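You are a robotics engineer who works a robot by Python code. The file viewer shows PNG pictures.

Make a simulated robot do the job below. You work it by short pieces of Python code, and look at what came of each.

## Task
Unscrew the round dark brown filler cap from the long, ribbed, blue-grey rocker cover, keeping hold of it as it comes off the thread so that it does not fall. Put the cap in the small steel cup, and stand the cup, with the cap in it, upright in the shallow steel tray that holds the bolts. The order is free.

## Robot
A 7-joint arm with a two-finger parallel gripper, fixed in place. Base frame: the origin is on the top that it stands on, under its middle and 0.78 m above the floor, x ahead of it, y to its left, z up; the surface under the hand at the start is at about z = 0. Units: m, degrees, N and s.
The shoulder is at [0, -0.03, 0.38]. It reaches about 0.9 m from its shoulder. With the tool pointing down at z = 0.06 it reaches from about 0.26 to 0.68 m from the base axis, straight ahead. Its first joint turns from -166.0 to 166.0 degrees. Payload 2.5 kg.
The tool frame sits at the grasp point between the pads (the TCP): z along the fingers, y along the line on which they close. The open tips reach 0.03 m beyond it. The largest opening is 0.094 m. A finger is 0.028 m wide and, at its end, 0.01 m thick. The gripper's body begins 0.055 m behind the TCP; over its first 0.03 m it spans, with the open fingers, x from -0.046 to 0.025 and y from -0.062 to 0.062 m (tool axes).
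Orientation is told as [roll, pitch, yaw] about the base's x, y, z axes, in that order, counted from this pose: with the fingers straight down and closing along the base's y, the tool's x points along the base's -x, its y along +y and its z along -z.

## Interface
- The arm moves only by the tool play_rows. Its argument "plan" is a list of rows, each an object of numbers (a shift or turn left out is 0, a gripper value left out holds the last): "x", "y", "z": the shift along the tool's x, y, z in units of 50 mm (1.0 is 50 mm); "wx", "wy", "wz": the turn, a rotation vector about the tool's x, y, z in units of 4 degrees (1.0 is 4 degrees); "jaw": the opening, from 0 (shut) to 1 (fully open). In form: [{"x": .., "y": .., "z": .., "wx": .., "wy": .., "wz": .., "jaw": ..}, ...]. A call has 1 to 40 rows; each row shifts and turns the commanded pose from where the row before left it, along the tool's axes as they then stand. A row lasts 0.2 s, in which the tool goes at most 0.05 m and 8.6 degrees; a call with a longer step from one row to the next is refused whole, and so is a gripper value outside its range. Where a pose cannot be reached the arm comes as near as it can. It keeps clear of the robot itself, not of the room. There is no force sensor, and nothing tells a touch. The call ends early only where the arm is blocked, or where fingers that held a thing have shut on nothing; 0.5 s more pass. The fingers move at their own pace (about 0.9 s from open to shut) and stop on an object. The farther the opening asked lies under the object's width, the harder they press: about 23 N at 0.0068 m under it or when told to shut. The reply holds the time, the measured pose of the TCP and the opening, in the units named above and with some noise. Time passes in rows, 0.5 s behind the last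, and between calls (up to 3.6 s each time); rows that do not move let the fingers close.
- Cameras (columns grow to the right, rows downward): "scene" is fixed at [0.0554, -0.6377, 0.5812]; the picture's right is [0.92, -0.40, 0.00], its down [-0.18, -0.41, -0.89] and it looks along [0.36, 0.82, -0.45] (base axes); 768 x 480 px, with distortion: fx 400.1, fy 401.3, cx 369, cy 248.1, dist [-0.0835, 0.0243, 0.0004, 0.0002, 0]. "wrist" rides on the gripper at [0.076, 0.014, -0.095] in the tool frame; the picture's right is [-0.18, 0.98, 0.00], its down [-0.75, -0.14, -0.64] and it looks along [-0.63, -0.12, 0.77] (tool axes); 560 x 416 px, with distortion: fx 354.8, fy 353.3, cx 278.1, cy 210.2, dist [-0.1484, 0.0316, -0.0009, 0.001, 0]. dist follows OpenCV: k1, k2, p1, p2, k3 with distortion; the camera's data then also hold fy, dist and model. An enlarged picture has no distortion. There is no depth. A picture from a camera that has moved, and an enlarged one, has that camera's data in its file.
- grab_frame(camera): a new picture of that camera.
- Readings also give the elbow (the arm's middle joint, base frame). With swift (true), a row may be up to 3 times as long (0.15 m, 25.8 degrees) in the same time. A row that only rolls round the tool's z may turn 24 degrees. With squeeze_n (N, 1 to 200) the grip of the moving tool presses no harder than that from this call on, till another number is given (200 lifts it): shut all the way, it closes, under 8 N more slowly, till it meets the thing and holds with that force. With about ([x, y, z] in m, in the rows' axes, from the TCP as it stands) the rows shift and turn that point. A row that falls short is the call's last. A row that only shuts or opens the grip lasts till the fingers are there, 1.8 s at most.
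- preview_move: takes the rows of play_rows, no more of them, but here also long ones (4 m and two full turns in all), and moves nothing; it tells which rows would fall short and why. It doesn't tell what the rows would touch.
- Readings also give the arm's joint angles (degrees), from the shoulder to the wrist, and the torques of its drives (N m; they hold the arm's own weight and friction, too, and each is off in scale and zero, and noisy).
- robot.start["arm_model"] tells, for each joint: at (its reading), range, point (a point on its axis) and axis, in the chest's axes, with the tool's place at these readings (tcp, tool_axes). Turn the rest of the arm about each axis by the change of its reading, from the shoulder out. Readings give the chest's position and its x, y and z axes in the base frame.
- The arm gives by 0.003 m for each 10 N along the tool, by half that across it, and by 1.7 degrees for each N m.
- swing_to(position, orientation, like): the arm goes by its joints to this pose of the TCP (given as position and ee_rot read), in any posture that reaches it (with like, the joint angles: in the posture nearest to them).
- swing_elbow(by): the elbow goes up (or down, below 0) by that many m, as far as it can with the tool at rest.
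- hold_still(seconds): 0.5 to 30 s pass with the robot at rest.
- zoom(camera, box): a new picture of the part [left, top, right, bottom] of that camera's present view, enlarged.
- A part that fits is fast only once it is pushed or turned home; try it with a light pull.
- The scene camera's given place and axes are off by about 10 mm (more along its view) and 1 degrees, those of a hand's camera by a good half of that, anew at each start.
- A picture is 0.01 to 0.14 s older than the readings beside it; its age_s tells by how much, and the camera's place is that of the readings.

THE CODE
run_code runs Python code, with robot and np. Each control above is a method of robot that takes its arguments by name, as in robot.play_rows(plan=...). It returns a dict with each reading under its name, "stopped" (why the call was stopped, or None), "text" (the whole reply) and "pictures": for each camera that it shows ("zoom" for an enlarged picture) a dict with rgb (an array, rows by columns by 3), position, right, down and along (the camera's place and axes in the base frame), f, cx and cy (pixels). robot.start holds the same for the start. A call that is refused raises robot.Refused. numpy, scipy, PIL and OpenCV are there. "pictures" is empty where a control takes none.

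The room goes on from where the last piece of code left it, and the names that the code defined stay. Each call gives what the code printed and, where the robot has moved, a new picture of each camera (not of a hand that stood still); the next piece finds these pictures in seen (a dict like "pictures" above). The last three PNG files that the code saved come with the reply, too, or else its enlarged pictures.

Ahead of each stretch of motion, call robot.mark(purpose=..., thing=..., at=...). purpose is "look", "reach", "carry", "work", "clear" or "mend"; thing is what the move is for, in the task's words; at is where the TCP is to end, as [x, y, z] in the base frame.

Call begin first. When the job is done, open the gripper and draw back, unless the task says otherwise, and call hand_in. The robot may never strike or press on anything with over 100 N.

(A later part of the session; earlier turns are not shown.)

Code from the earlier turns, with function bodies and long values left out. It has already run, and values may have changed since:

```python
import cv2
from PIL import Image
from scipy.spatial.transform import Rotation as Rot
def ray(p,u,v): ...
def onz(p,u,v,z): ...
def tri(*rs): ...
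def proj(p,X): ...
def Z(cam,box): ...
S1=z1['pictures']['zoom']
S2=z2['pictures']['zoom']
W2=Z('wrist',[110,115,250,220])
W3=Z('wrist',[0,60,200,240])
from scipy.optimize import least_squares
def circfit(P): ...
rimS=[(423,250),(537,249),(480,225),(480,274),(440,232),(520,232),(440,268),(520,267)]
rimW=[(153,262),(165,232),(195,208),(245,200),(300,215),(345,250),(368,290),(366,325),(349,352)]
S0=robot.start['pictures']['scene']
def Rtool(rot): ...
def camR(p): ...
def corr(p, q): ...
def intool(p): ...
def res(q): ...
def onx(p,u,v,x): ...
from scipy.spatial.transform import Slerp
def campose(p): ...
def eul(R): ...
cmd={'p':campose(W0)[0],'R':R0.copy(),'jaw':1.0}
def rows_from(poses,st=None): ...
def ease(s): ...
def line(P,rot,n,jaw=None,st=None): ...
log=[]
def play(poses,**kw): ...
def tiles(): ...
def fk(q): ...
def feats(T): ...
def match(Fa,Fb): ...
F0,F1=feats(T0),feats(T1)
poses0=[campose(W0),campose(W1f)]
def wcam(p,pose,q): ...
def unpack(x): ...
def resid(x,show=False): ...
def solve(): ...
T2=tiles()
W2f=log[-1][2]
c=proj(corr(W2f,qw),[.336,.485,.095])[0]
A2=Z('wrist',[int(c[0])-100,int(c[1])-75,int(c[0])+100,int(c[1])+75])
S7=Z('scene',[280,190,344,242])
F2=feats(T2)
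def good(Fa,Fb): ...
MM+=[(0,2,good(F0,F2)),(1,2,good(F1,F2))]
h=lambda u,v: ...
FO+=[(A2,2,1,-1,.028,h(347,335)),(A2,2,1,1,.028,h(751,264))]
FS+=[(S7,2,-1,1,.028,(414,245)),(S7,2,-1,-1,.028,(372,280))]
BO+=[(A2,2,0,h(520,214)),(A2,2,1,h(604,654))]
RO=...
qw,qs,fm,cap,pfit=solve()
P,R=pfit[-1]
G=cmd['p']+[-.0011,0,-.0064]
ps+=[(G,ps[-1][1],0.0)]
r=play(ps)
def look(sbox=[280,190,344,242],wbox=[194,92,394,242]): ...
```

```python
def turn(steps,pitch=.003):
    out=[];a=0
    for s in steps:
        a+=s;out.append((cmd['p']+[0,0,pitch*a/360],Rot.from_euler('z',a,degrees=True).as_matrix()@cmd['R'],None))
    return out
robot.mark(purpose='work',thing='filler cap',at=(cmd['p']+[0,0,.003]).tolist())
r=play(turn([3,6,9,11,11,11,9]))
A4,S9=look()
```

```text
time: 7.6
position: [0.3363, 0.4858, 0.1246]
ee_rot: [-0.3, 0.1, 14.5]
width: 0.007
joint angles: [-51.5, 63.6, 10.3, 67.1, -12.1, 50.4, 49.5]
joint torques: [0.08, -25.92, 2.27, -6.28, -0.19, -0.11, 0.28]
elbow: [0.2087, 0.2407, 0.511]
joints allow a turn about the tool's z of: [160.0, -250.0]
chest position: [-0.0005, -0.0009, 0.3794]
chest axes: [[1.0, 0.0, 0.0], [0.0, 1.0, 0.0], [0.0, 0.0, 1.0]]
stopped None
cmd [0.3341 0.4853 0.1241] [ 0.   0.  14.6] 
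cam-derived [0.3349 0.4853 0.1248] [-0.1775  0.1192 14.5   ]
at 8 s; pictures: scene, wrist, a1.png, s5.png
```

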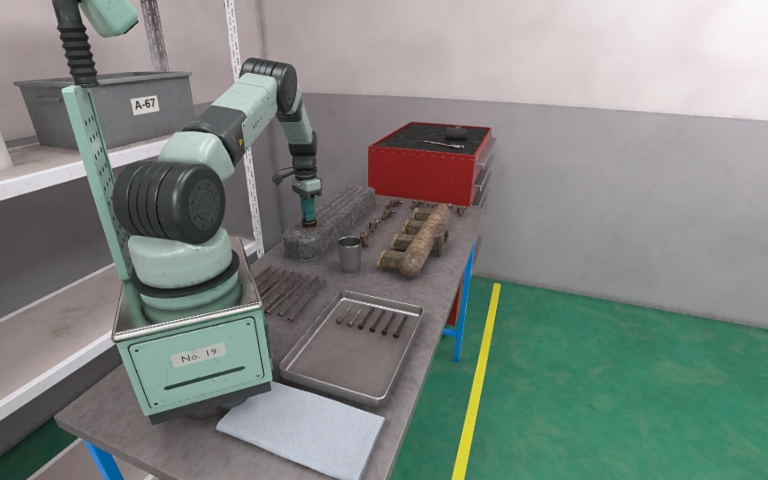

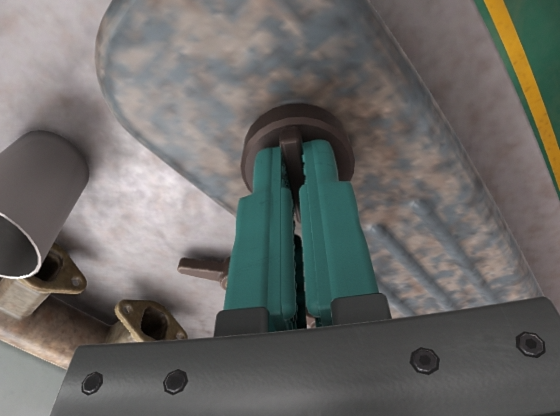

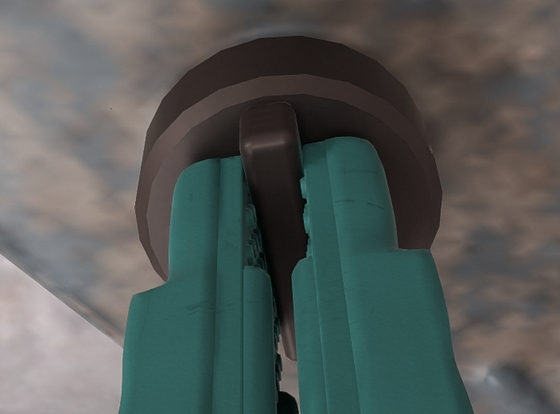

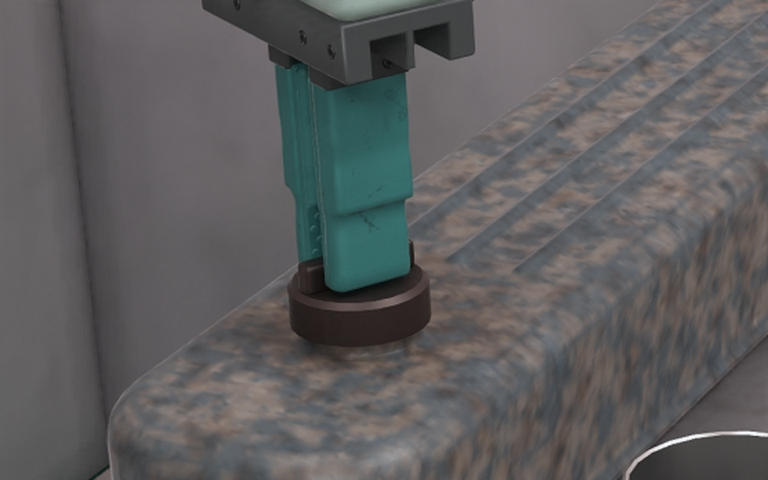

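```python
CUPW=Z('wrist',[0,115,220,295]);CUPWf=log[-1][2]
r=play(turn([8,16]+[21]*9+[14,8],pitch=.0035))
A5,S10=look()
```

```text
time: 10.6
position: [0.3346, 0.4843, 0.1269]
ee_rot: [0.0, 0.1, -110.3]
width: 0.007
joint angles: [-31.9, 74.8, 53.5, 67.4, -59.2, 64.5, -162.5]
joint torques: [0.41, -25.62, 7.36, -4.34, -0.26, -0.14, 0.11]
elbow: [0.2918, 0.1854, 0.4542]
joints allow a turn about the tool's z of: [360.0, -10.0]
chest position: [-0.0005, -0.0009, 0.3794]
chest axes: [[1.0, 0.0, 0.0], [0.0, 1.0, -0.0001], [0.0, 0.0001, 1.0]]
stopped None
cmd [0.3341 0.4853 0.1264] [   0.     0.  -110.4] 
cam-derived [0.3364 0.4852 0.1265] [  -0.0234    0.1159 -110.3605]
at 11 s; pictures: scene, wrist, a1.png, s5.png
```

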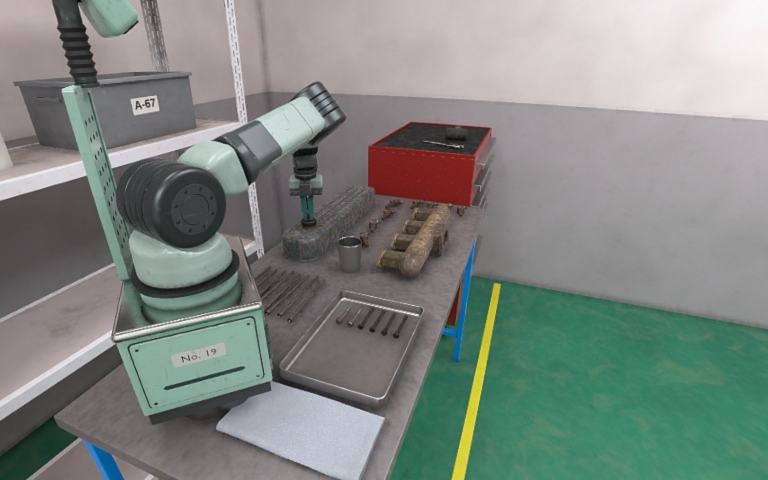

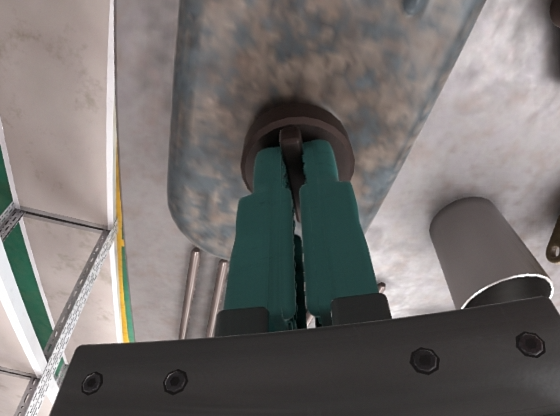

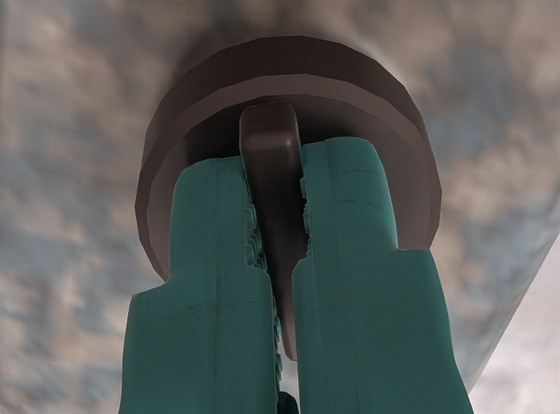

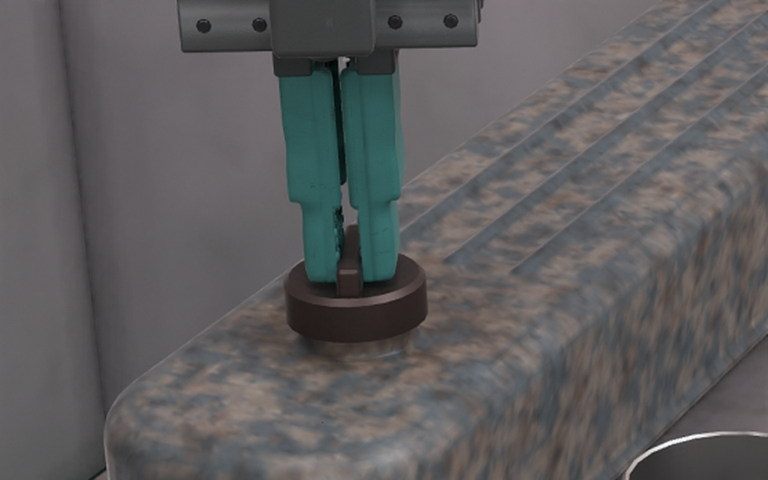

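```python
CUPW2=Z('wrist',[390,180,560,320])
def shift(a,b,box):
    x0,y0,x1,y1=box;ga=cv2.cvtColor(a['rgb'],cv2.COLOR_RGB2GRAY).astype(np.float32);gb=cv2.cvtColor(b['rgb'],cv2.COLOR_RGB2GRAY).astype(np.float32)
    m=cv2.matchTemplate(gb,ga[y0:y1,x0:x1],cv2.TM_CCOEFF_NORMED);_,v,_,(x,y)=cv2.minMaxLoc(m)
    f=lambda l,c,r:(l-r)/(2*(l-2*c+r))
    try: return round(x-x0+f(m[y,x-1],m[y,x],m[y,x+1]),2),round(y-y0+f(m[y-1,x],m[y,x],m[y+1,x]),2),round(v,2)
    except IndexError: return x-x0,y-y0,v
robot.mark(purpose='work',thing='filler cap',at=(cmd['p']+[0,0,.003]).tolist())
r=play(line(cmd['p']+[0,0,.003],eul(cmd['R']),2))
A6,S11=look()
print('cap',shift(S10,S11,(290,250,425,335)),'cover',shift(S10,S11,(150,370,500,450)),'cover vs start',shift(S7,S11,(150,370,500,450)))
```

```text
time: 11.5
position: [0.3357, 0.4843, 0.1286]
ee_rot: [-0.1, 0.1, -110.5]
width: 0.007
joint angles: [-32.0, 74.7, 53.4, 67.4, -59.0, 64.6, -162.3]
joint torques: [0.4, -27.7, 8.44, -4.58, -0.02, 0.16, 0.26]
elbow: [0.2883, 0.1846, 0.457]
joints allow a turn about the tool's z of: [360.0, -10.0]
chest position: [-0.0005, -0.0009, 0.3794]
chest axes: [[1.0, 0.0, -0.0001], [0.0, 1.0, -0.0001], [0.0001, 0.0001, 1.0]]
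stopped None
cmd [0.3341 0.4853 0.1294] [   0.     0.  -110.4] 
cam-derived [0.3358 0.4865 0.1271] [   0.0597    0.0662 -110.483 ]
cap (np.float32(-2.67), np.float32(-2.92), 0.99) cover (np.float32(-3.15), np.float32(-3.19), 0.99) cover vs start (np.float32(-3.56), np.float32(-1.96), 0.97)
at 11 s; pictures: scene, wrist, a1.png, s5.png
```

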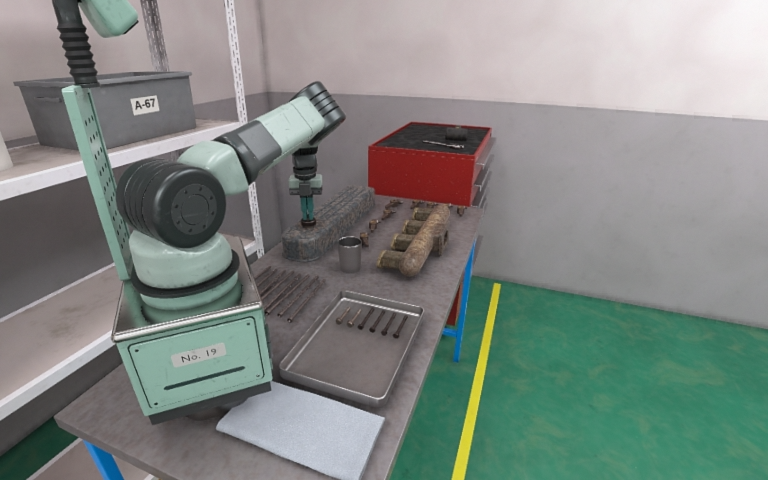

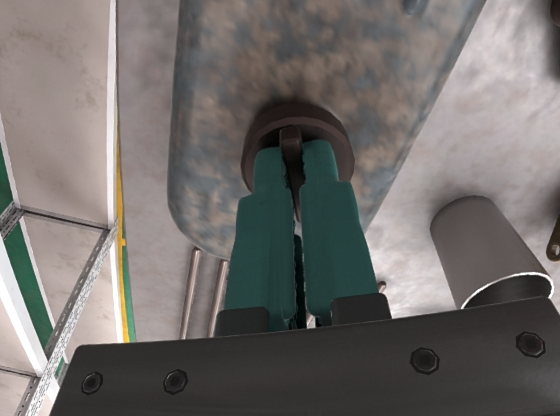

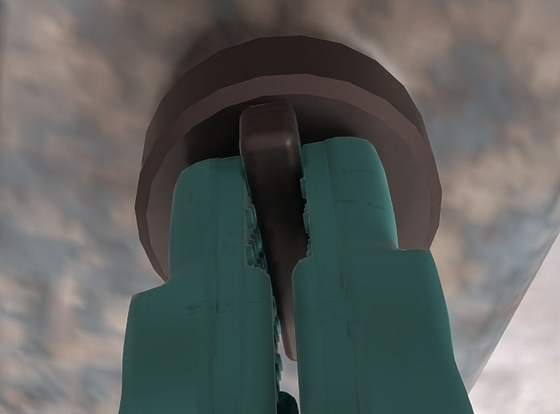

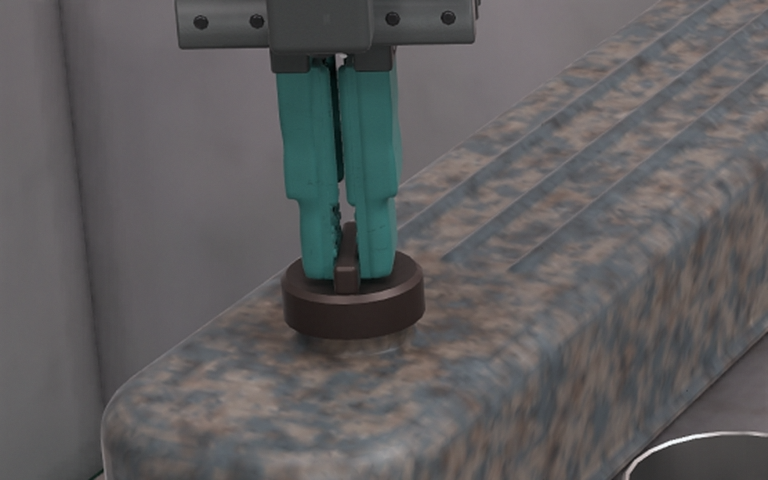

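```python
P=cmd['p']-[0,0,.0032];Rg=cmd['R'].copy()
ps=line(P,eul(Rg),2)+[(P,Rg,.6)]
a=0
steps=[10,19]+[23.2]*13+[19,10.4];print(sum(steps))
for s in steps:
    a-=s;ps.append((P,Rot.from_euler('z',a,degrees=True).as_matrix()@Rg,None))
pv=robot.preview_move(plan=rows_from(ps));print(pv['text'])
if 'every row is in reach' in pv['text']:
    robot.mark(purpose='work',thing='filler cap',at=P.tolist())
    r=play(ps);A7,S12=look()
    print('cover vs start',shift(S7,S12,(150,370,500,450)))
```

```text
360.0
every row is in reach
time: 17.1
position: [0.3351, 0.4848, 0.1269]
ee_rot: [-0.1, 0.0, -110.4]
width: 0.0567
joint angles: [-65.4, 64.1, -16.5, 67.1, 19.1, 51.4, 156.3]
joint torques: [0.76, -24.08, -1.09, -5.44, -0.23, -0.05, 0.12]
elbow: [0.1512, 0.2793, 0.5065]
joints allow a turn about the tool's z of: [30.0, -360.0]
chest position: [-0.0005, -0.0009, 0.3794]
chest axes: [[1.0, 0.0, 0.0], [0.0, 1.0, 0.0], [0.0, 0.0, 1.0]]
stopped None
cmd [0.3341 0.4853 0.1262] [   0.     0.  -110.4] 
cam-derived [0.3352 0.4848 0.1261] [  -0.0057   -0.0043 -110.5159]
cover vs start (np.float32(-3.77), np.float32(0.85), 0.98)
at 17 s; pictures: scene, wrist, a1.png, s5.png
```

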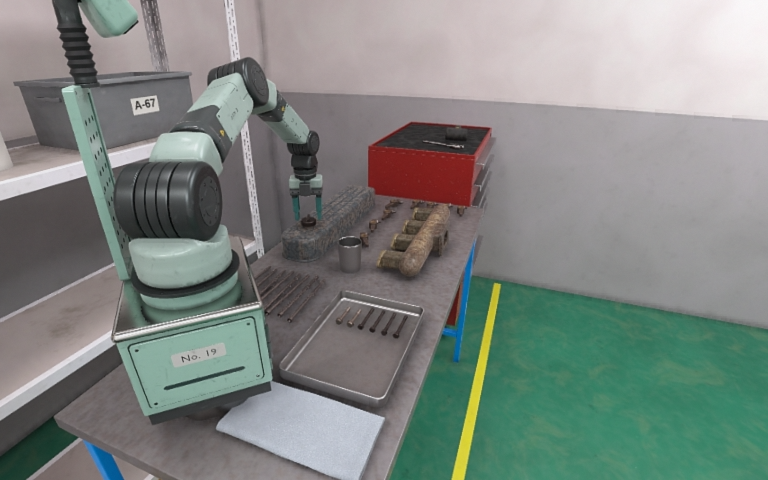

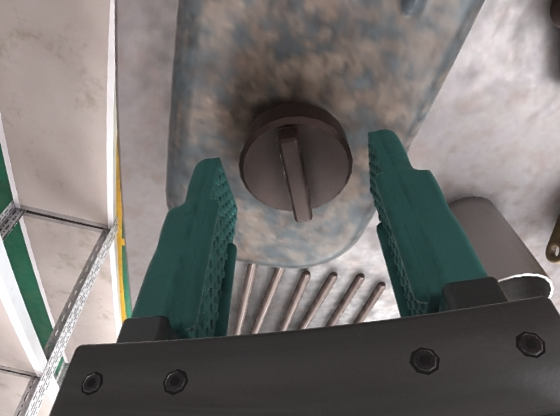

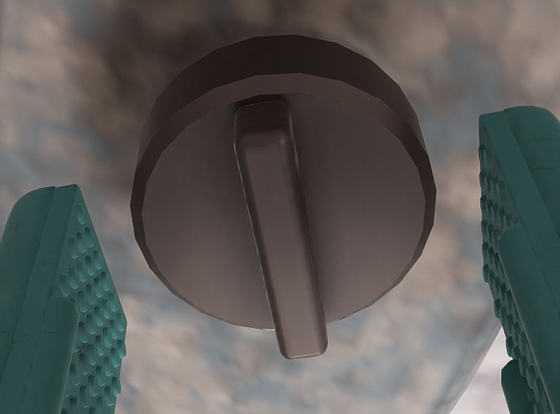

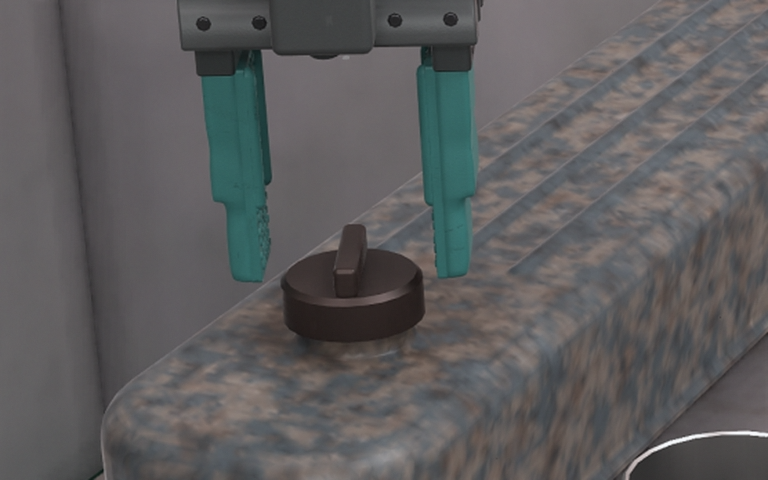

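```python
P=cmd['p']+cmd['R']@[0,-.0006,0];Rg=cmd['R'].copy()
robot.mark(purpose='work',thing='filler cap',at=(P+[0,0,.003]).tolist())
ps=[(P,Rg,.45),(P,Rg,0.)];a=0
for s in [8,16]+[21]*6+[14,6]:
    a+=s;ps.append((P+[0,0,.003*a/360+.0015*a/170],Rot.from_euler('z',a,degrees=True).as_matrix()@Rg,None))
r=play(ps);A8,S13=look()
print('cap',shift(S12,S13,(278,305,430,342)),'cover',shift(S12,S13,(150,370,500,450)))
```

```text
time: 20.5
position: [0.3353, 0.4837, 0.1295]
ee_rot: [0.0, 0.2, 59.8]
width: 0.0069
joint angles: [-46.1, 64.5, 20.9, 67.3, -24.0, 52.4, 10.8]
joint torques: [0.41, -26.86, 4.23, -6.87, -0.38, -0.73, 0.17]
elbow: [0.2316, 0.2297, 0.5055]
joints allow a turn about the tool's z of: [200.0, -200.0]
chest position: [-0.0005, -0.0009, 0.3794]
chest axes: [[1.0, 0.0, 0.0], [0.0, 1.0, -0.0001], [0.0, 0.0001, 1.0]]
stopped None
cmd [0.3335 0.4855 0.1291] [ 0.   0.  59.6] 
cam-derived [0.3345 0.4858 0.1285] [ 0.0452  0.2128 59.9468]
cap (np.float32(2.05), np.float32(-5.17), 0.97) cover (np.float32(2.32), np.float32(-1.28), 0.98)
at 21 s; pictures: scene, wrist, a1.png, s5.png
```

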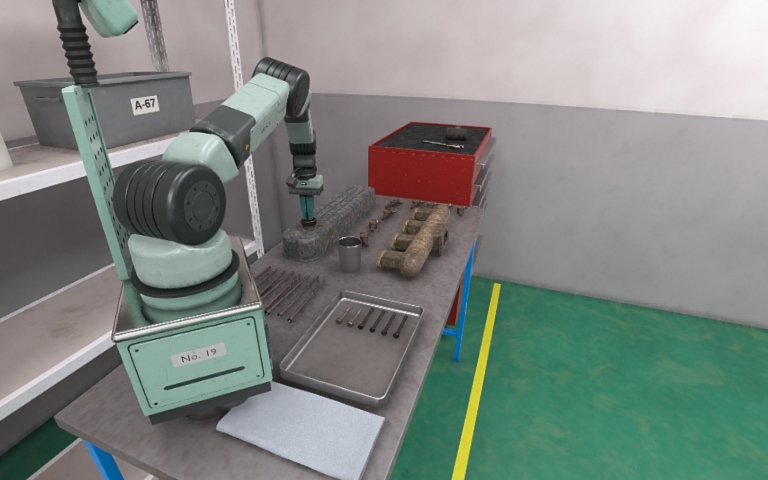

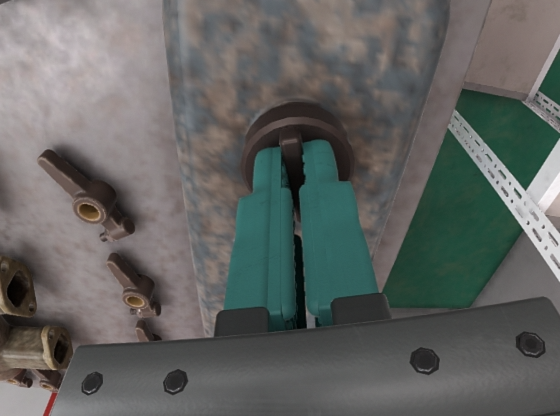

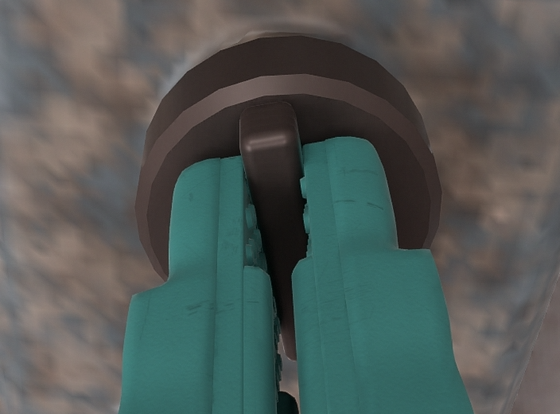

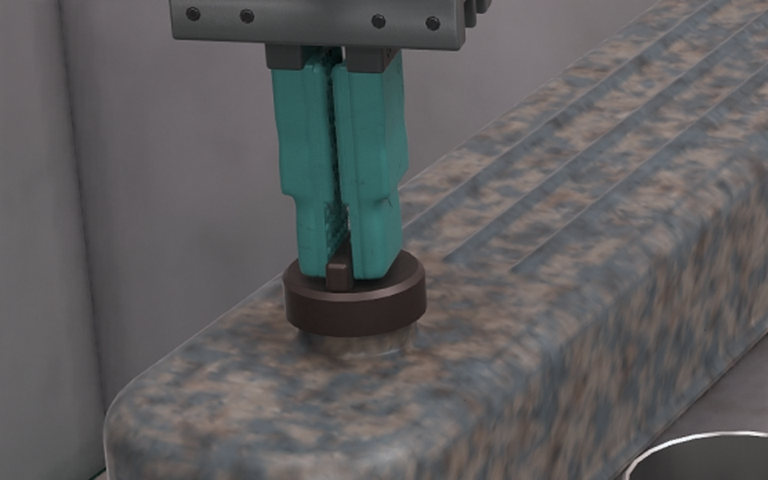

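```python
r=play(turn([8,17,22,22,17,9],pitch=.003));A9,S14=look()
print('cap',shift(S12,S14,(278,305,430,342)),'cover',shift(S12,S14,(150,370,500,450)))
```

```text
time: 22.2
position: [0.3351, 0.4837, 0.1315]
ee_rot: [-0.3, 0.2, 154.7]
width: 0.0069
joint angles: [-37.3, 68.9, 39.8, 67.6, -44.9, 58.1, -73.0]
joint torques: [-0.01, -23.29, 4.62, -4.29, -0.13, 0.39, 0.19]
elbow: [0.2654, 0.2014, 0.4854]
joints allow a turn about the tool's z of: [300.0, -110.0]
chest position: [-0.0005, -0.0009, 0.3794]
chest axes: [[1.0, 0.0, 0.0], [0.0, 1.0, 0.0], [0.0, 0.0, 1.0]]
stopped None
cmd [0.3335 0.4855 0.1299] [  0.    0.  154.6] 
cam-derived [0.3357 0.4855 0.1313] [ -0.2387   0.2935 154.5694]
cap (np.float32(-2.43), np.float32(-11.33), 0.95) cover (np.float32(-1.89), np.float32(-2.17), 0.97)
at 22 s; pictures: scene, wrist, a1.png, s5.png
```

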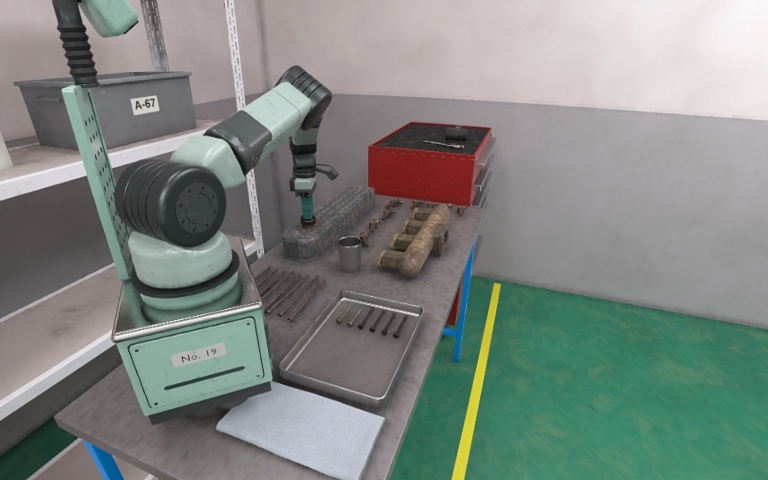

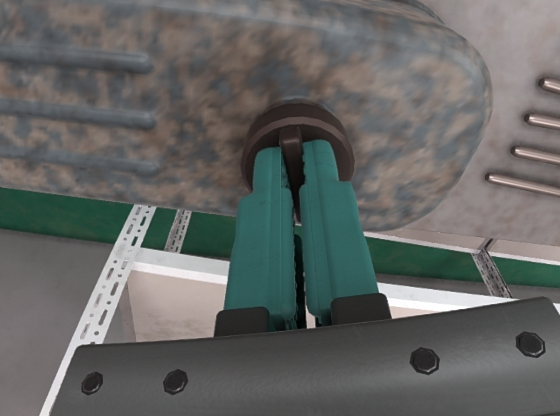

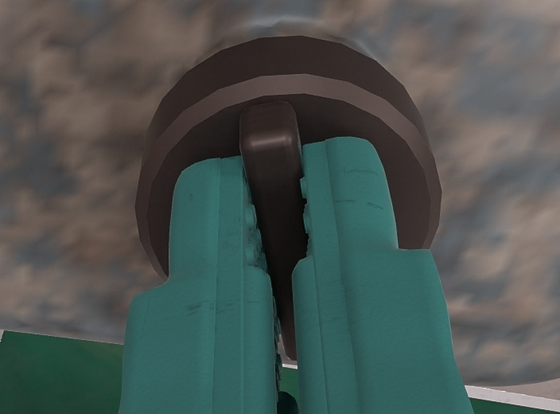

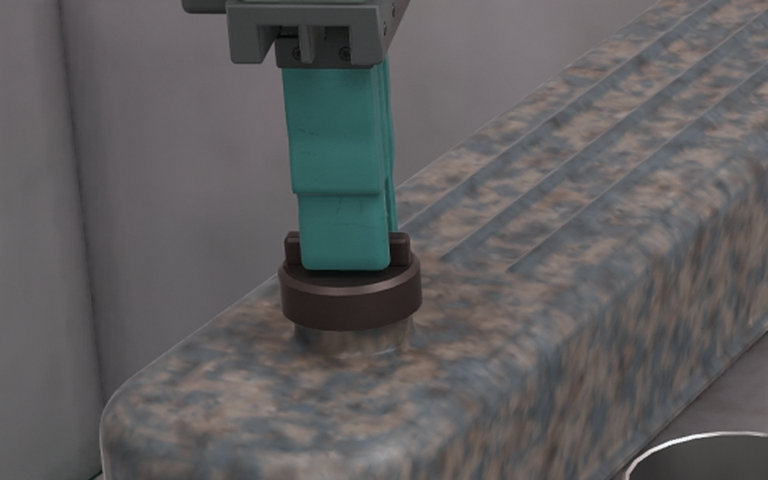

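```python
robot.mark(purpose='work',thing='filler cap',at=(cmd['p']+[0,0,.008]).tolist())
r=play(line(cmd['p']+[0,0,.008],eul(cmd['R']),4));A10,S15=look()
print('cap',shift(S14,S15,(278,280,425,330)),'cover',shift(S14,S15,(150,370,500,450)))
Image.fromarray(np.vstack([CUPW['rgb'],np.pad(CUPW2['rgb'],((0,0),(0,560-CUPW2['rgb'].shape[1]),(0,0)))])).save('cups.png');print(CUPW['rgb'].shape,CUPW2['rgb'].shape)
```

```text
time: 23.4
position: [0.335, 0.4848, 0.1397]
ee_rot: [-0.1, 0.2, 154.4]
width: 0.0069
joint angles: [-37.3, 68.2, 40.0, 67.7, -44.4, 58.9, -73.0]
joint torques: [0.12, -23.48, 5.26, -4.57, -0.19, -0.1, 0.19]
elbow: [0.2624, 0.2004, 0.4893]
joints allow a turn about the tool's z of: [300.0, -110.0]
chest position: [-0.0005, -0.0009, 0.3794]
chest axes: [[1.0, 0.0, 0.0], [0.0, 1.0, 0.0], [0.0, 0.0, 1.0]]
stopped None
cmd [0.3335 0.4855 0.1379] [  0.    0.  154.6] 
cam-derived [0.3346 0.4864 0.1392] [  0.0267   0.2005 154.5312]
cap (np.float32(-1.95), np.float32(-23.02), 0.95) cover (np.float32(0.02), np.float32(-0.0), 1.0)
(414, 560, 3) (414, 560, 3)
at 23 s; pictures: scene, wrist, a1.png, s5.png, cups.png
```

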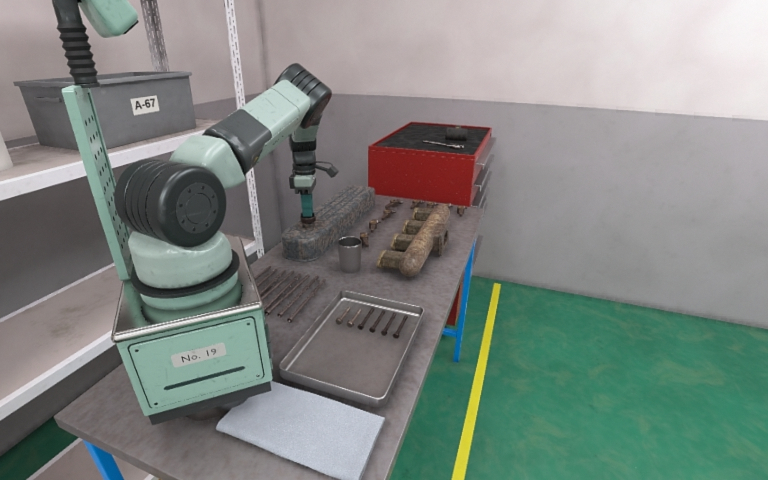

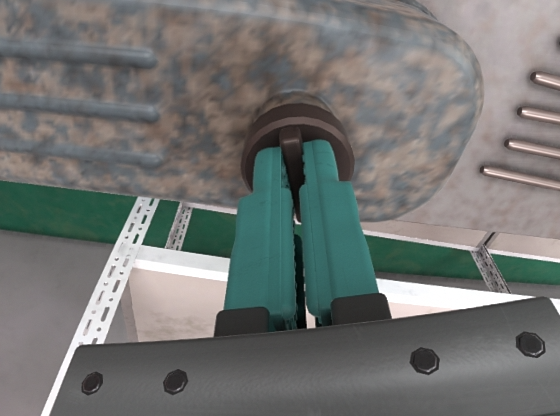

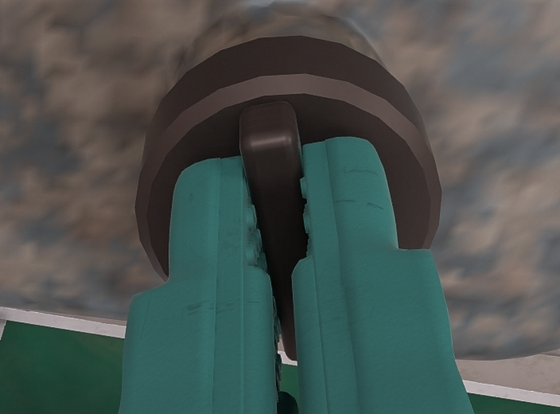

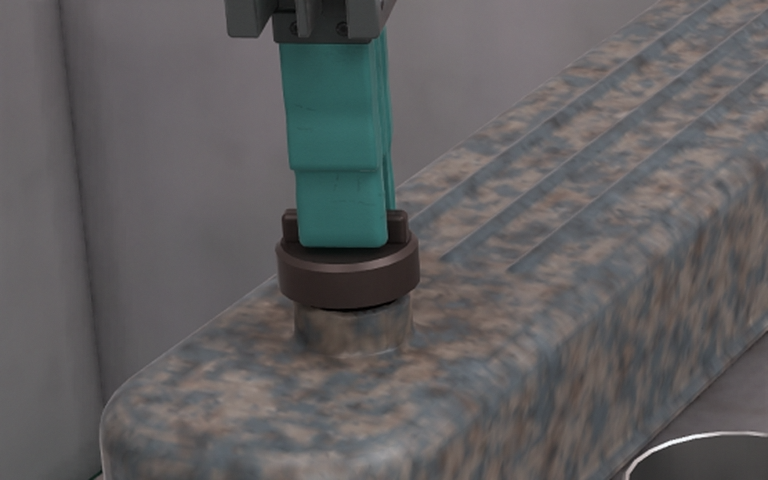

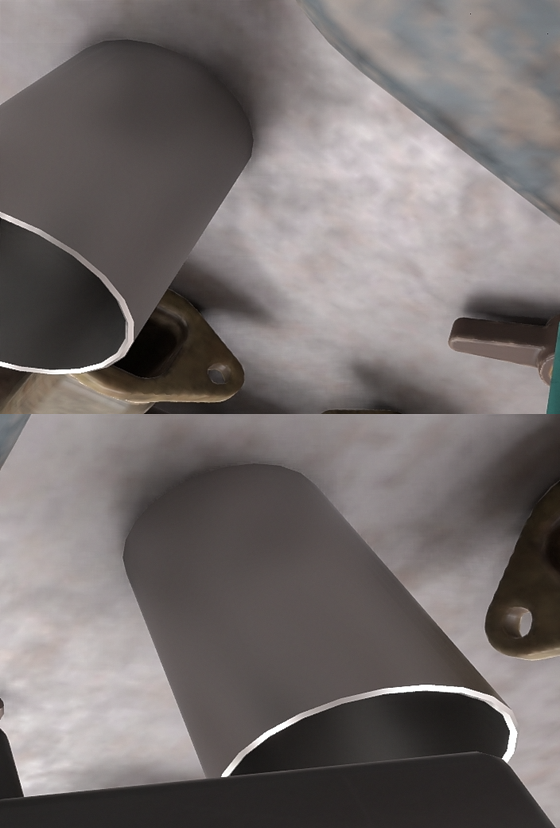

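```python
rims=[(corr(S1,qs),rimS),(corr(W2,qw),rimW),(corr(CUPW,qw),[(2,215),(40,232),(80,259),(110,290),(129,325),(122,355),(90,369),(45,372),(3,365)]),
(corr(CUPW2,qw),[(u,v-414) for u,v in [(226,773),(245,749),(280,726),(330,703),(385,691),(430,688),(475,696),(505,712),(515,735),(509,757)]])]
bases=[(corr(S1,qs),[(434,378),(445,390),(482,399),(520,390),(532,376)]),(corr(W2,qw),[(250,90),(275,75),(310,71),(350,81),(385,106),(402,145)]),
(corr(CUPW,qw),[(80,47),(125,39),(165,48),(210,72),(240,102),(254,140)]),(corr(CUPW2,qw),[(u,v-414) for u,v in [(123,555),(135,518),(165,490),(205,470),(260,463),(300,472)]])]
def cf(obs,z0):
    f=lambda q:np.array([np.linalg.norm(onz(p,*uv,q[2])[:2]-q[:2])-q[3] for p,U in obs for uv in U])
    s=least_squares(f,[.4,.31,z0,.03]);print(s.x,(s.fun*1000).round(1));return s.x
rim=cf(rims,.09);base=cf(bases,0)
for p,U in rims: print(circfit([onz(p,*uv,rim[2]) for uv in U]))
S2c=corr(S2,qs)
print('tray corners',[onz(S2c,*p,.025) for p in [(362,64),(617,120),(490,410),(160,308)]])
print('bolt heads',[onz(S2c,*p,.008) for p in [(350,161),(386,170),(419,178),(456,187),(493,197),(530,206)]])
print('corner',tri(ray(S2c,362,65),ray(corr(W3,qw),219,153)),tri(ray(S2c,616,120),ray(corr(W3,qw),152,387)))
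for s,w in [((384,117),(143,174)),((562,144),(141,330))]: print(tri(ray(S2c,*s),ray(corr(W3,qw),*w)))
print('free',onz(S2c,385,285,0.002))
```

```text
[0.402  0.3067 0.0841 0.0332] [-0.2  0.6  0.  -1.8  1.1 -0.3 -1.3  0.2  0.2  0.8  1.4  1.3  0.3 -0.9
 -0.9 -1.3 -1.2  0.4  0.5  0.  -0.6 -0.1  0.1 -0.9 -1.2 -1.5 -1.4 -0.5
 -0.4  0.7  0.7  1.   0.9  1.3  1.4  1.4]
[0.4022 0.3073 0.0004 0.031 ] [-0.8 -1.  -0.  -0.1 -1.1  1.   1.4  1.2  1.1  0.8 -1.4  0.5  0.1 -0.
  0.2  0.2 -0.6 -2.9 -1.   0.   0.8  0.7  1. ]
(array([0.4025, 0.3073, 0.033 ]), np.float64(0.0009))
(array([0.4007, 0.3064, 0.0329]), np.float64(0.0007))
(array([0.4014, 0.3073, 0.0326]), np.float64(0.0007))
(array([0.4034, 0.3071, 0.0331]), np.float64(0.0005))
tray corners [array([0.3281, 0.1688, 0.025 ]), array([0.477 , 0.0194, 0.025 ]), array([ 0.2738, -0.189 ,  0.025 ]), array([ 0.1216, -0.0362,  0.025 ])]
bolt heads [array([0.2839, 0.0749, 0.008 ]), array([0.3044, 0.0542, 0.008 ]), array([0.323 , 0.0359, 0.008 ]), array([0.3434, 0.0158, 0.008 ]), array([ 0.3629, -0.005 ,  0.008 ]), array([ 0.3824, -0.0243,  0.008 ])]
corner (array([0.3235, 0.175 , 0.0175]), [0.007008695337611944, 0.007008695337611956]) (array([0.4756, 0.0206, 0.0232]), [0.0016272394853250262, 0.0016272394853250546])
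(array([0.3247, 0.1155, 0.008 ]), [0.0016630818930714517, 0.0016630818930714296])
(array([0.4356, 0.0305, 0.0064]), [0.001750897992811881, 0.0017508979928119836])
free [ 0.2635 -0.0502  0.002 ]
at 23 s; pictures: none, as the robot has not moved
```

```python
from math import comb
def bez(pts,rot,n,jaw=None,rs=(0,1)):
    C=np.array([cmd['p']]+[np.array(p,float) for p in pts]);k=len(C)-1
    t=np.linspace(0,1,400);B=sum(comb(k,i)*((t**i*(1-t)**(k-i))[:,None])*C[i] for i in range(k+1))
    L=np.r_[0,np.cumsum(np.linalg.norm(np.diff(B,axis=0),axis=1))];L/=L[-1]
    sl=Slerp([0,1],Rot.from_matrix([cmd['R'],Rtool(rot)]));out=[]
    for i in range(1,n+1):
        s=min(1,ease(i/n));u=float(np.clip((i/n-rs[0])/(rs[1]-rs[0]),0,1));u=min(1,.5*u+.5*ease(u))
        out.append((np.array([np.interp(s,L,B[:,j]) for j in range(3)]),sl(u).as_matrix(),None if jaw is None else cmd['jaw']+(jaw-cmd['jaw'])*i/n))
    return out
CUP=np.array([.4008,.3065])
p0=cmd['p']
ps=bez([p0+[0,0,.04],p0+[0,0,.06],[*CUP,.20],[*CUP,.155]],[0,0,80],16,rs=(.15,1))
print(np.array([p for p,_,_ in ps]))
robot.mark(purpose='carry',thing='filler cap',at=[*CUP.tolist(),.052])
r=play(ps)
A11,S16=look([305,205,395,280],[170,40,420,226])
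```

```text
[[0.3335 0.4855 0.1401]
 [0.3336 0.4854 0.1467]
 [0.3341 0.4839 0.1573]
 [0.3367 0.4772 0.1696]
 [0.3419 0.4633 0.1789]
 [0.3486 0.4453 0.1845]
 [0.3562 0.4252 0.1874]
 [0.3642 0.404  0.1885]
 [0.3721 0.3828 0.1878]
 [0.3797 0.3626 0.1856]
 [0.3867 0.3441 0.182 ]
 [0.3926 0.3283 0.177 ]
 [0.3971 0.3163 0.1706]
 [0.3999 0.309  0.1633]
 [0.4007 0.3067 0.1572]
 [0.4008 0.3065 0.155 ]]
time: 26.9
position: [0.4027, 0.3066, 0.157]
ee_rot: [0.1, -0.3, 80.1]
width: 0.0069
joint angles: [-23.5, 50.7, 23.9, 94.5, -28.4, 40.8, -18.8]
joint torques: [-0.13, -21.6, 3.45, -4.48, -0.07, -0.07, 0.28]
elbow: [0.2713, 0.1056, 0.5884]
joints allow a turn about the tool's z of: [260.0, -180.0]
chest position: [-0.0005, -0.0009, 0.3794]
chest axes: [[1.0, 0.0, 0.0], [0.0, 1.0, 0.0], [0.0, 0.0, 1.0]]
stopped None
cmd [0.4008 0.3065 0.155 ] [ 0.  0. 80.] 
cam-derived [0.4029 0.3063 0.1559] [ 0.014  -0.1116 80.0945]
at 27 s; pictures: scene, wrist, a1.png, s5.png
```

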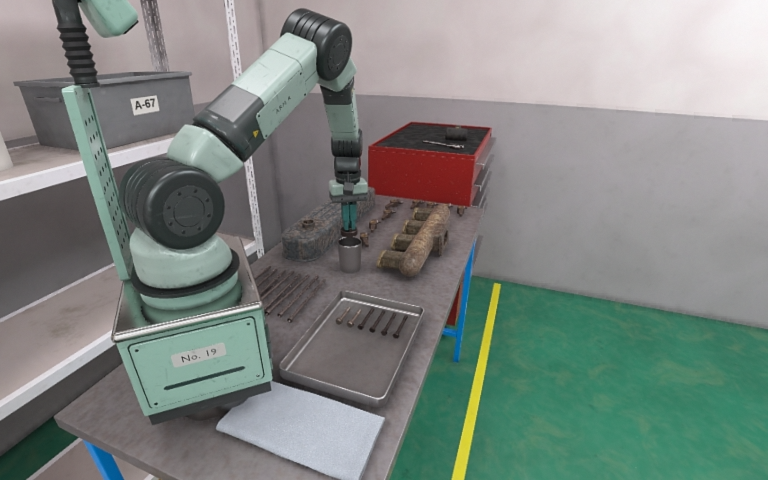

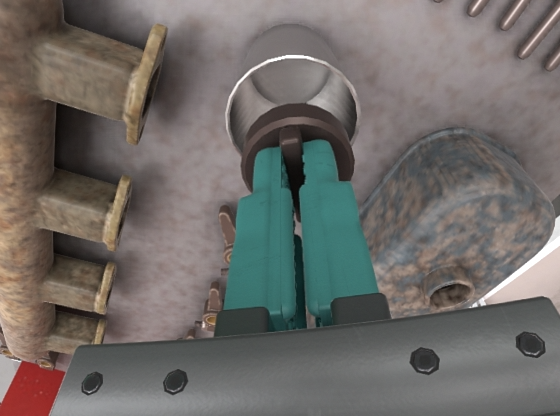

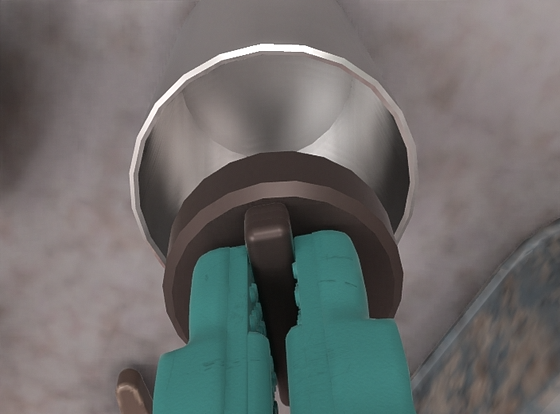

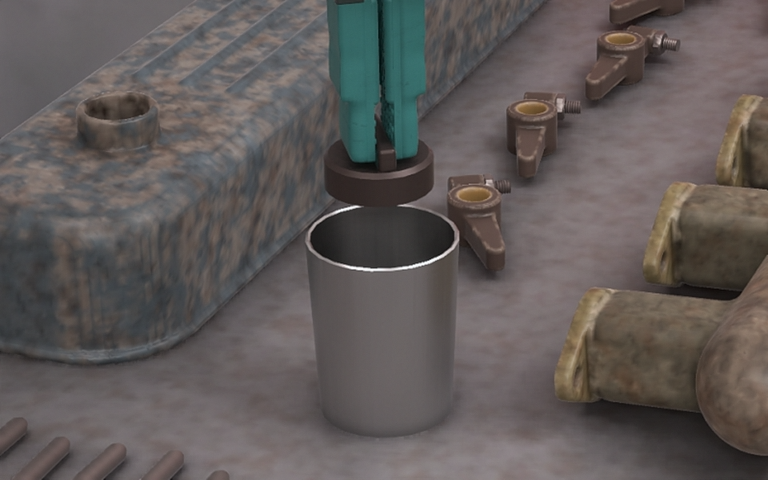

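```python
Ac=corr(A11,qw)
U=[(160,255),(143,226),(133,180),(140,140),(160,105),(187,77),(225,56),(265,47),(305,49),(345,63),(380,90),(402,123),(414,162),(411,205),(400,232)]
for z in (.082,.084,.086): print(z,circfit([onz(Ac,*uv,z) for uv in U]))
S17=Z('scene',[325,218,373,248])
im=S17['rgb'];c=proj(corr(S17,qs),[.4025,.3065,.115])[0];print(c)
x0,y0=int(c[0])-120,int(c[1])-75
crop=cv2.resize(im[y0:y0+160,x0:x0+240],None,fx=4,fy=4,interpolation=cv2.INTER_CUBIC)
crop=(255*(crop/255.)**.6).astype(np.uint8)
Image.fromarray(crop).save('crop.png');print(x0,y0,S17['f'])
N=Z('wrist',[400,255,500,330]);Image.fromarray(N['rgb']).save('neck.png')
```

```text
0.082 (array([0.403 , 0.3054, 0.0331]), np.float64(0.0002))
0.084 (array([0.4027, 0.3044, 0.0327]), np.float64(0.0002))
0.086 (array([0.4024, 0.3034, 0.0323]), np.float64(0.0002))
[391.3771 224.7211]
271 149 5671.1
at 27 s; pictures: crop.png, neck.png
```

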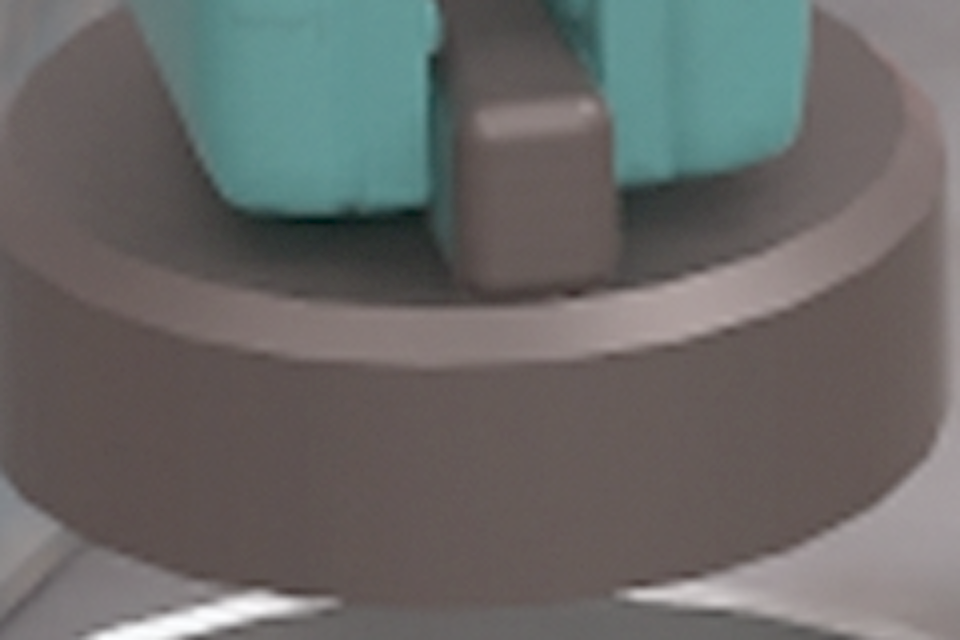

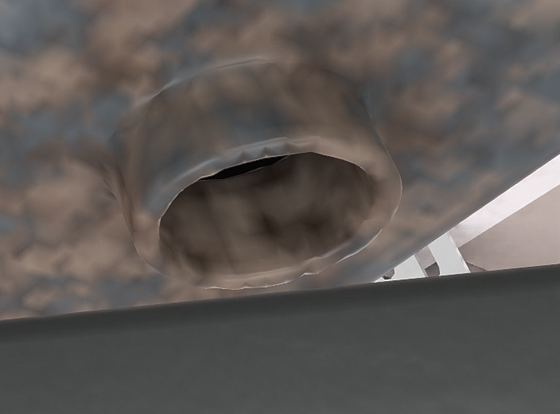

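```python
CUP=np.array([.4008,.3054])
robot.mark(purpose='carry',thing='filler cap',at=[*CUP.tolist(),.05])
r=play(line([*CUP,.0497],[0,0,80],11))
A12,S18=look([305,205,395,280],[150,100,450,323])
print('cup',shift(S16,S18,(300,300,470,445)))
```

```text
time: 29.3
position: [0.4019, 0.3071, 0.0515]
ee_rot: [0.2, -0.1, 80.1]
width: 0.0069
joint angles: [-27.3, 62.8, 18.4, 90.8, -32.1, 31.7, -16.2]
joint torques: [0.53, -21.74, 2.89, -3.73, -0.2, -0.15, 0.19]
elbow: [0.2961, 0.1375, 0.5182]
joints allow a turn about the tool's z of: [260.0, -180.0]
chest position: [-0.0005, -0.0009, 0.3794]
chest axes: [[1.0, 0.0, 0.0], [0.0, 1.0, 0.0], [0.0, 0.0, 1.0]]
stopped None
cmd [0.4008 0.3054 0.0497] [ 0.  0. 80.] 
cam-derived [0.4014 0.307  0.0499] [ 0.0945 -0.0317 80.1021]
cup (np.float32(-0.13), np.float32(-0.05), 0.99)
at 29 s; pictures: scene, wrist, a1.png, s5.png
```

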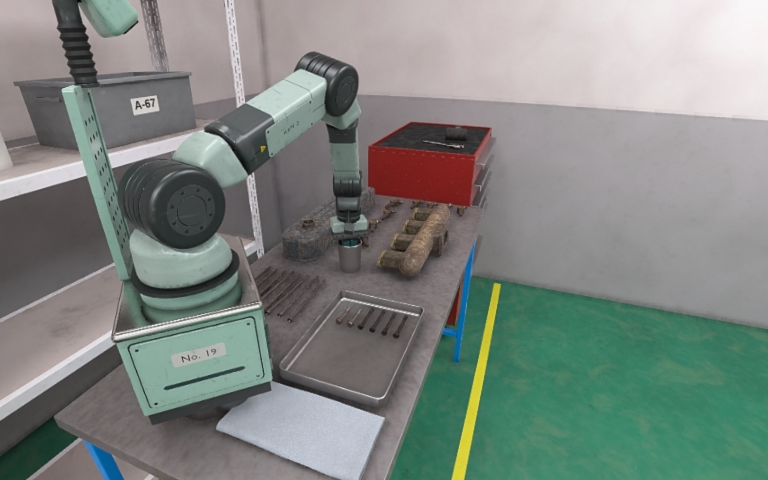

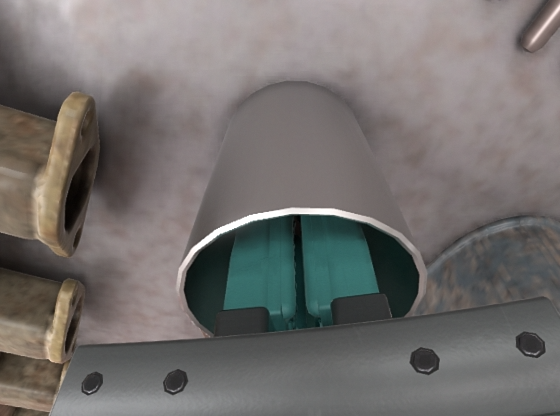

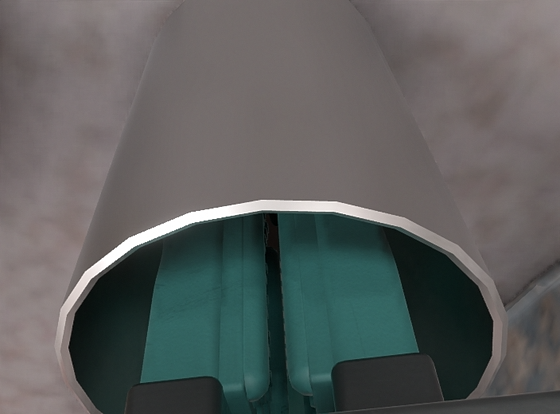

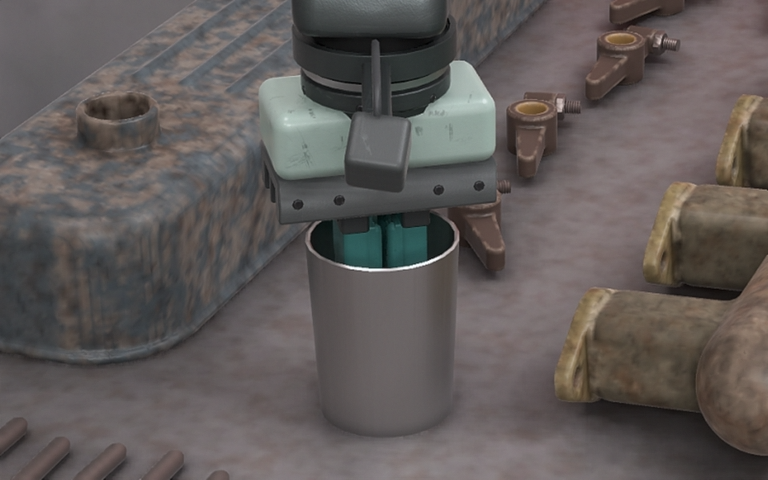

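```python
robot.mark(purpose='clear',thing='filler cap',at=[*CUP.tolist(),.128])
ps=[(cmd['p'].copy(),cmd['R'],.16)]+line([*CUP,.128],[0,0,80],7)
ps[-1]=(ps[-1][0],ps[-1][1],.3)
ps+=[(ps[-1][0],ps[-1][1],None),(ps[-1][0],ps[-1][1],1.0)]
r=play(ps)
A13,S19=look([305,205,395,280],[170,60,420,246])
print('cup',shift(S16,S19,(300,300,470,445)))
```

```text
time: 32.5
position: [0.4013, 0.3055, 0.1299]
ee_rot: [0.1, -0.1, 80.2]
width: 0.0937
joint angles: [-23.9, 53.7, 23.3, 94.4, -30.8, 38.4, -17.1]
joint torques: [0.63, -20.81, 3.45, -4.13, -0.13, -0.05, 0.25]
elbow: [0.2807, 0.1108, 0.5701]
joints allow a turn about the tool's z of: [260.0, -180.0]
chest position: [-0.0005, -0.0009, 0.3794]
chest axes: [[1.0, 0.0, 0.0], [0.0, 1.0, 0.0], [0.0, 0.0, 1.0]]
stopped None
cmd [0.4008 0.3054 0.128 ] [ 0.  0. 80.] 
cam-derived [0.401  0.3064 0.1302] [ 0.0233 -0.0746 80.2702]
cup (np.float32(-3.45), np.float32(-1.01), 0.98)
at 33 s; pictures: scene, wrist, a1.png, s5.png
```

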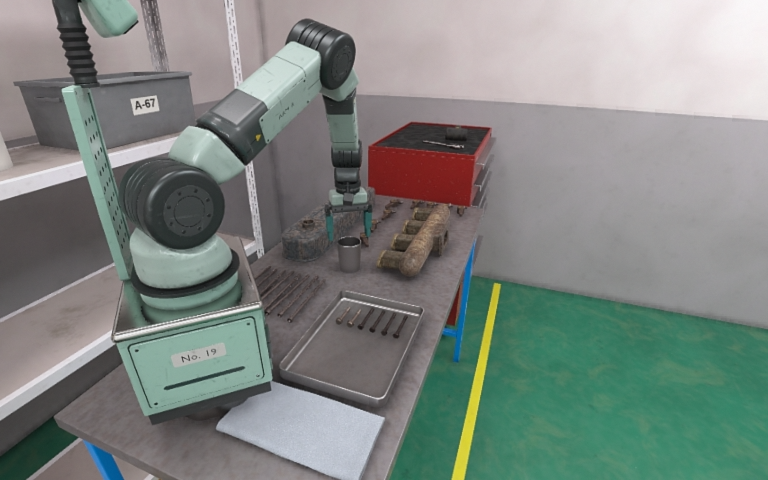

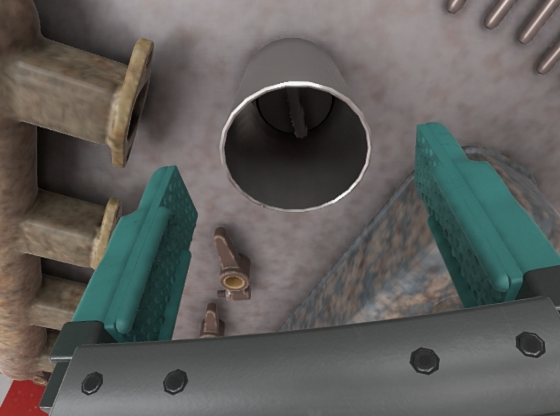

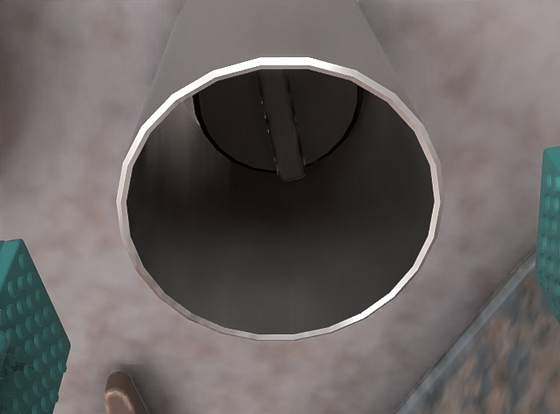

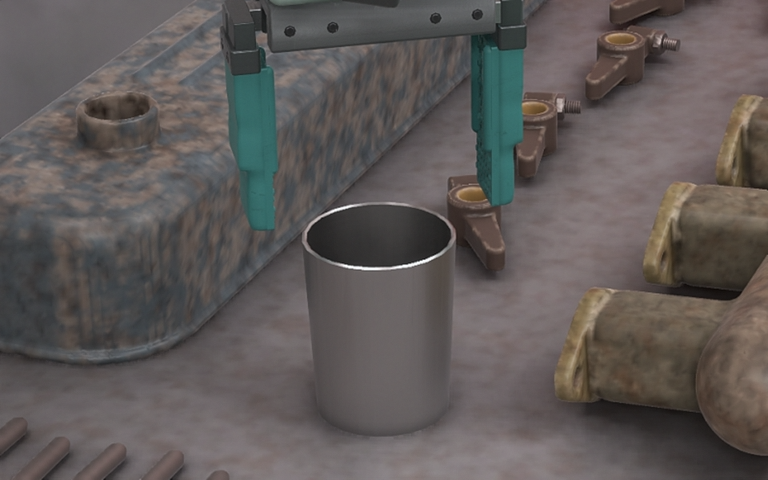

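```python
Ac=corr(A13,qw);Wn=corr(log[-1][2],qw)
U=[(122,200),(128,158),(146,122),(177,94),(217,73),(262,63),(308,63),(352,75),(391,98),(419,130),(435,165),(436,206),(424,246),(400,282),(364,313),(316,333),(265,337),(215,328),(171,305),(141,274),(126,238)]
cc=circfit([onz(Ac,*uv,.083) for uv in U]);print(cc)
P,R=campose(log[-1][2])
print('flange',[R.T@(onz(Wn,125,165,z)-P) for z in (.045,.06)],'cup',R.T@(np.r_[cc[0][:2],.083]-P))
TR=np.array([.29,-.043])
st=dict(p=np.array([*CUP,.082]),R=cmd['R'],jaw=1)
for yaw in (80,45,30):
    pv=robot.preview_move(plan=rows_from([(np.array([*CUP,.16]),cmd['R'],None),(np.array([*TR,.16]),Rtool([0,0,yaw]),None),(np.array([*TR,.083]),Rtool([0,0,yaw]),None)]));print(yaw,pv['text'])
Sc=corr(S0,qs);print('base corner',[onz(Sc,272,381,z) for z in (.03,.06,.09)],[onz(Sc,146,417,z) for z in (.03,.06,.09)])
```

```text
(array([0.4021, 0.308 , 0.0332]), np.float64(0.0006))
flange [array([-0.0115, -0.1043,  0.0852]), array([-0.0035, -0.0946,  0.0702])] cup [-0.0017 -0.0008  0.0472]
80 every row is in reach
45 every row is in reach
30 every row is in reach
base corner [array([ 0.101 , -0.0719,  0.03  ]), array([ 0.0986, -0.1026,  0.06  ]), array([ 0.0962, -0.1333,  0.09  ])] [array([-0.1169, -0.0718,  0.03  ]), array([-0.1075, -0.1025,  0.06  ]), array([-0.0981, -0.1332,  0.09  ])]
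at 33 s; pictures: scene, wrist
```

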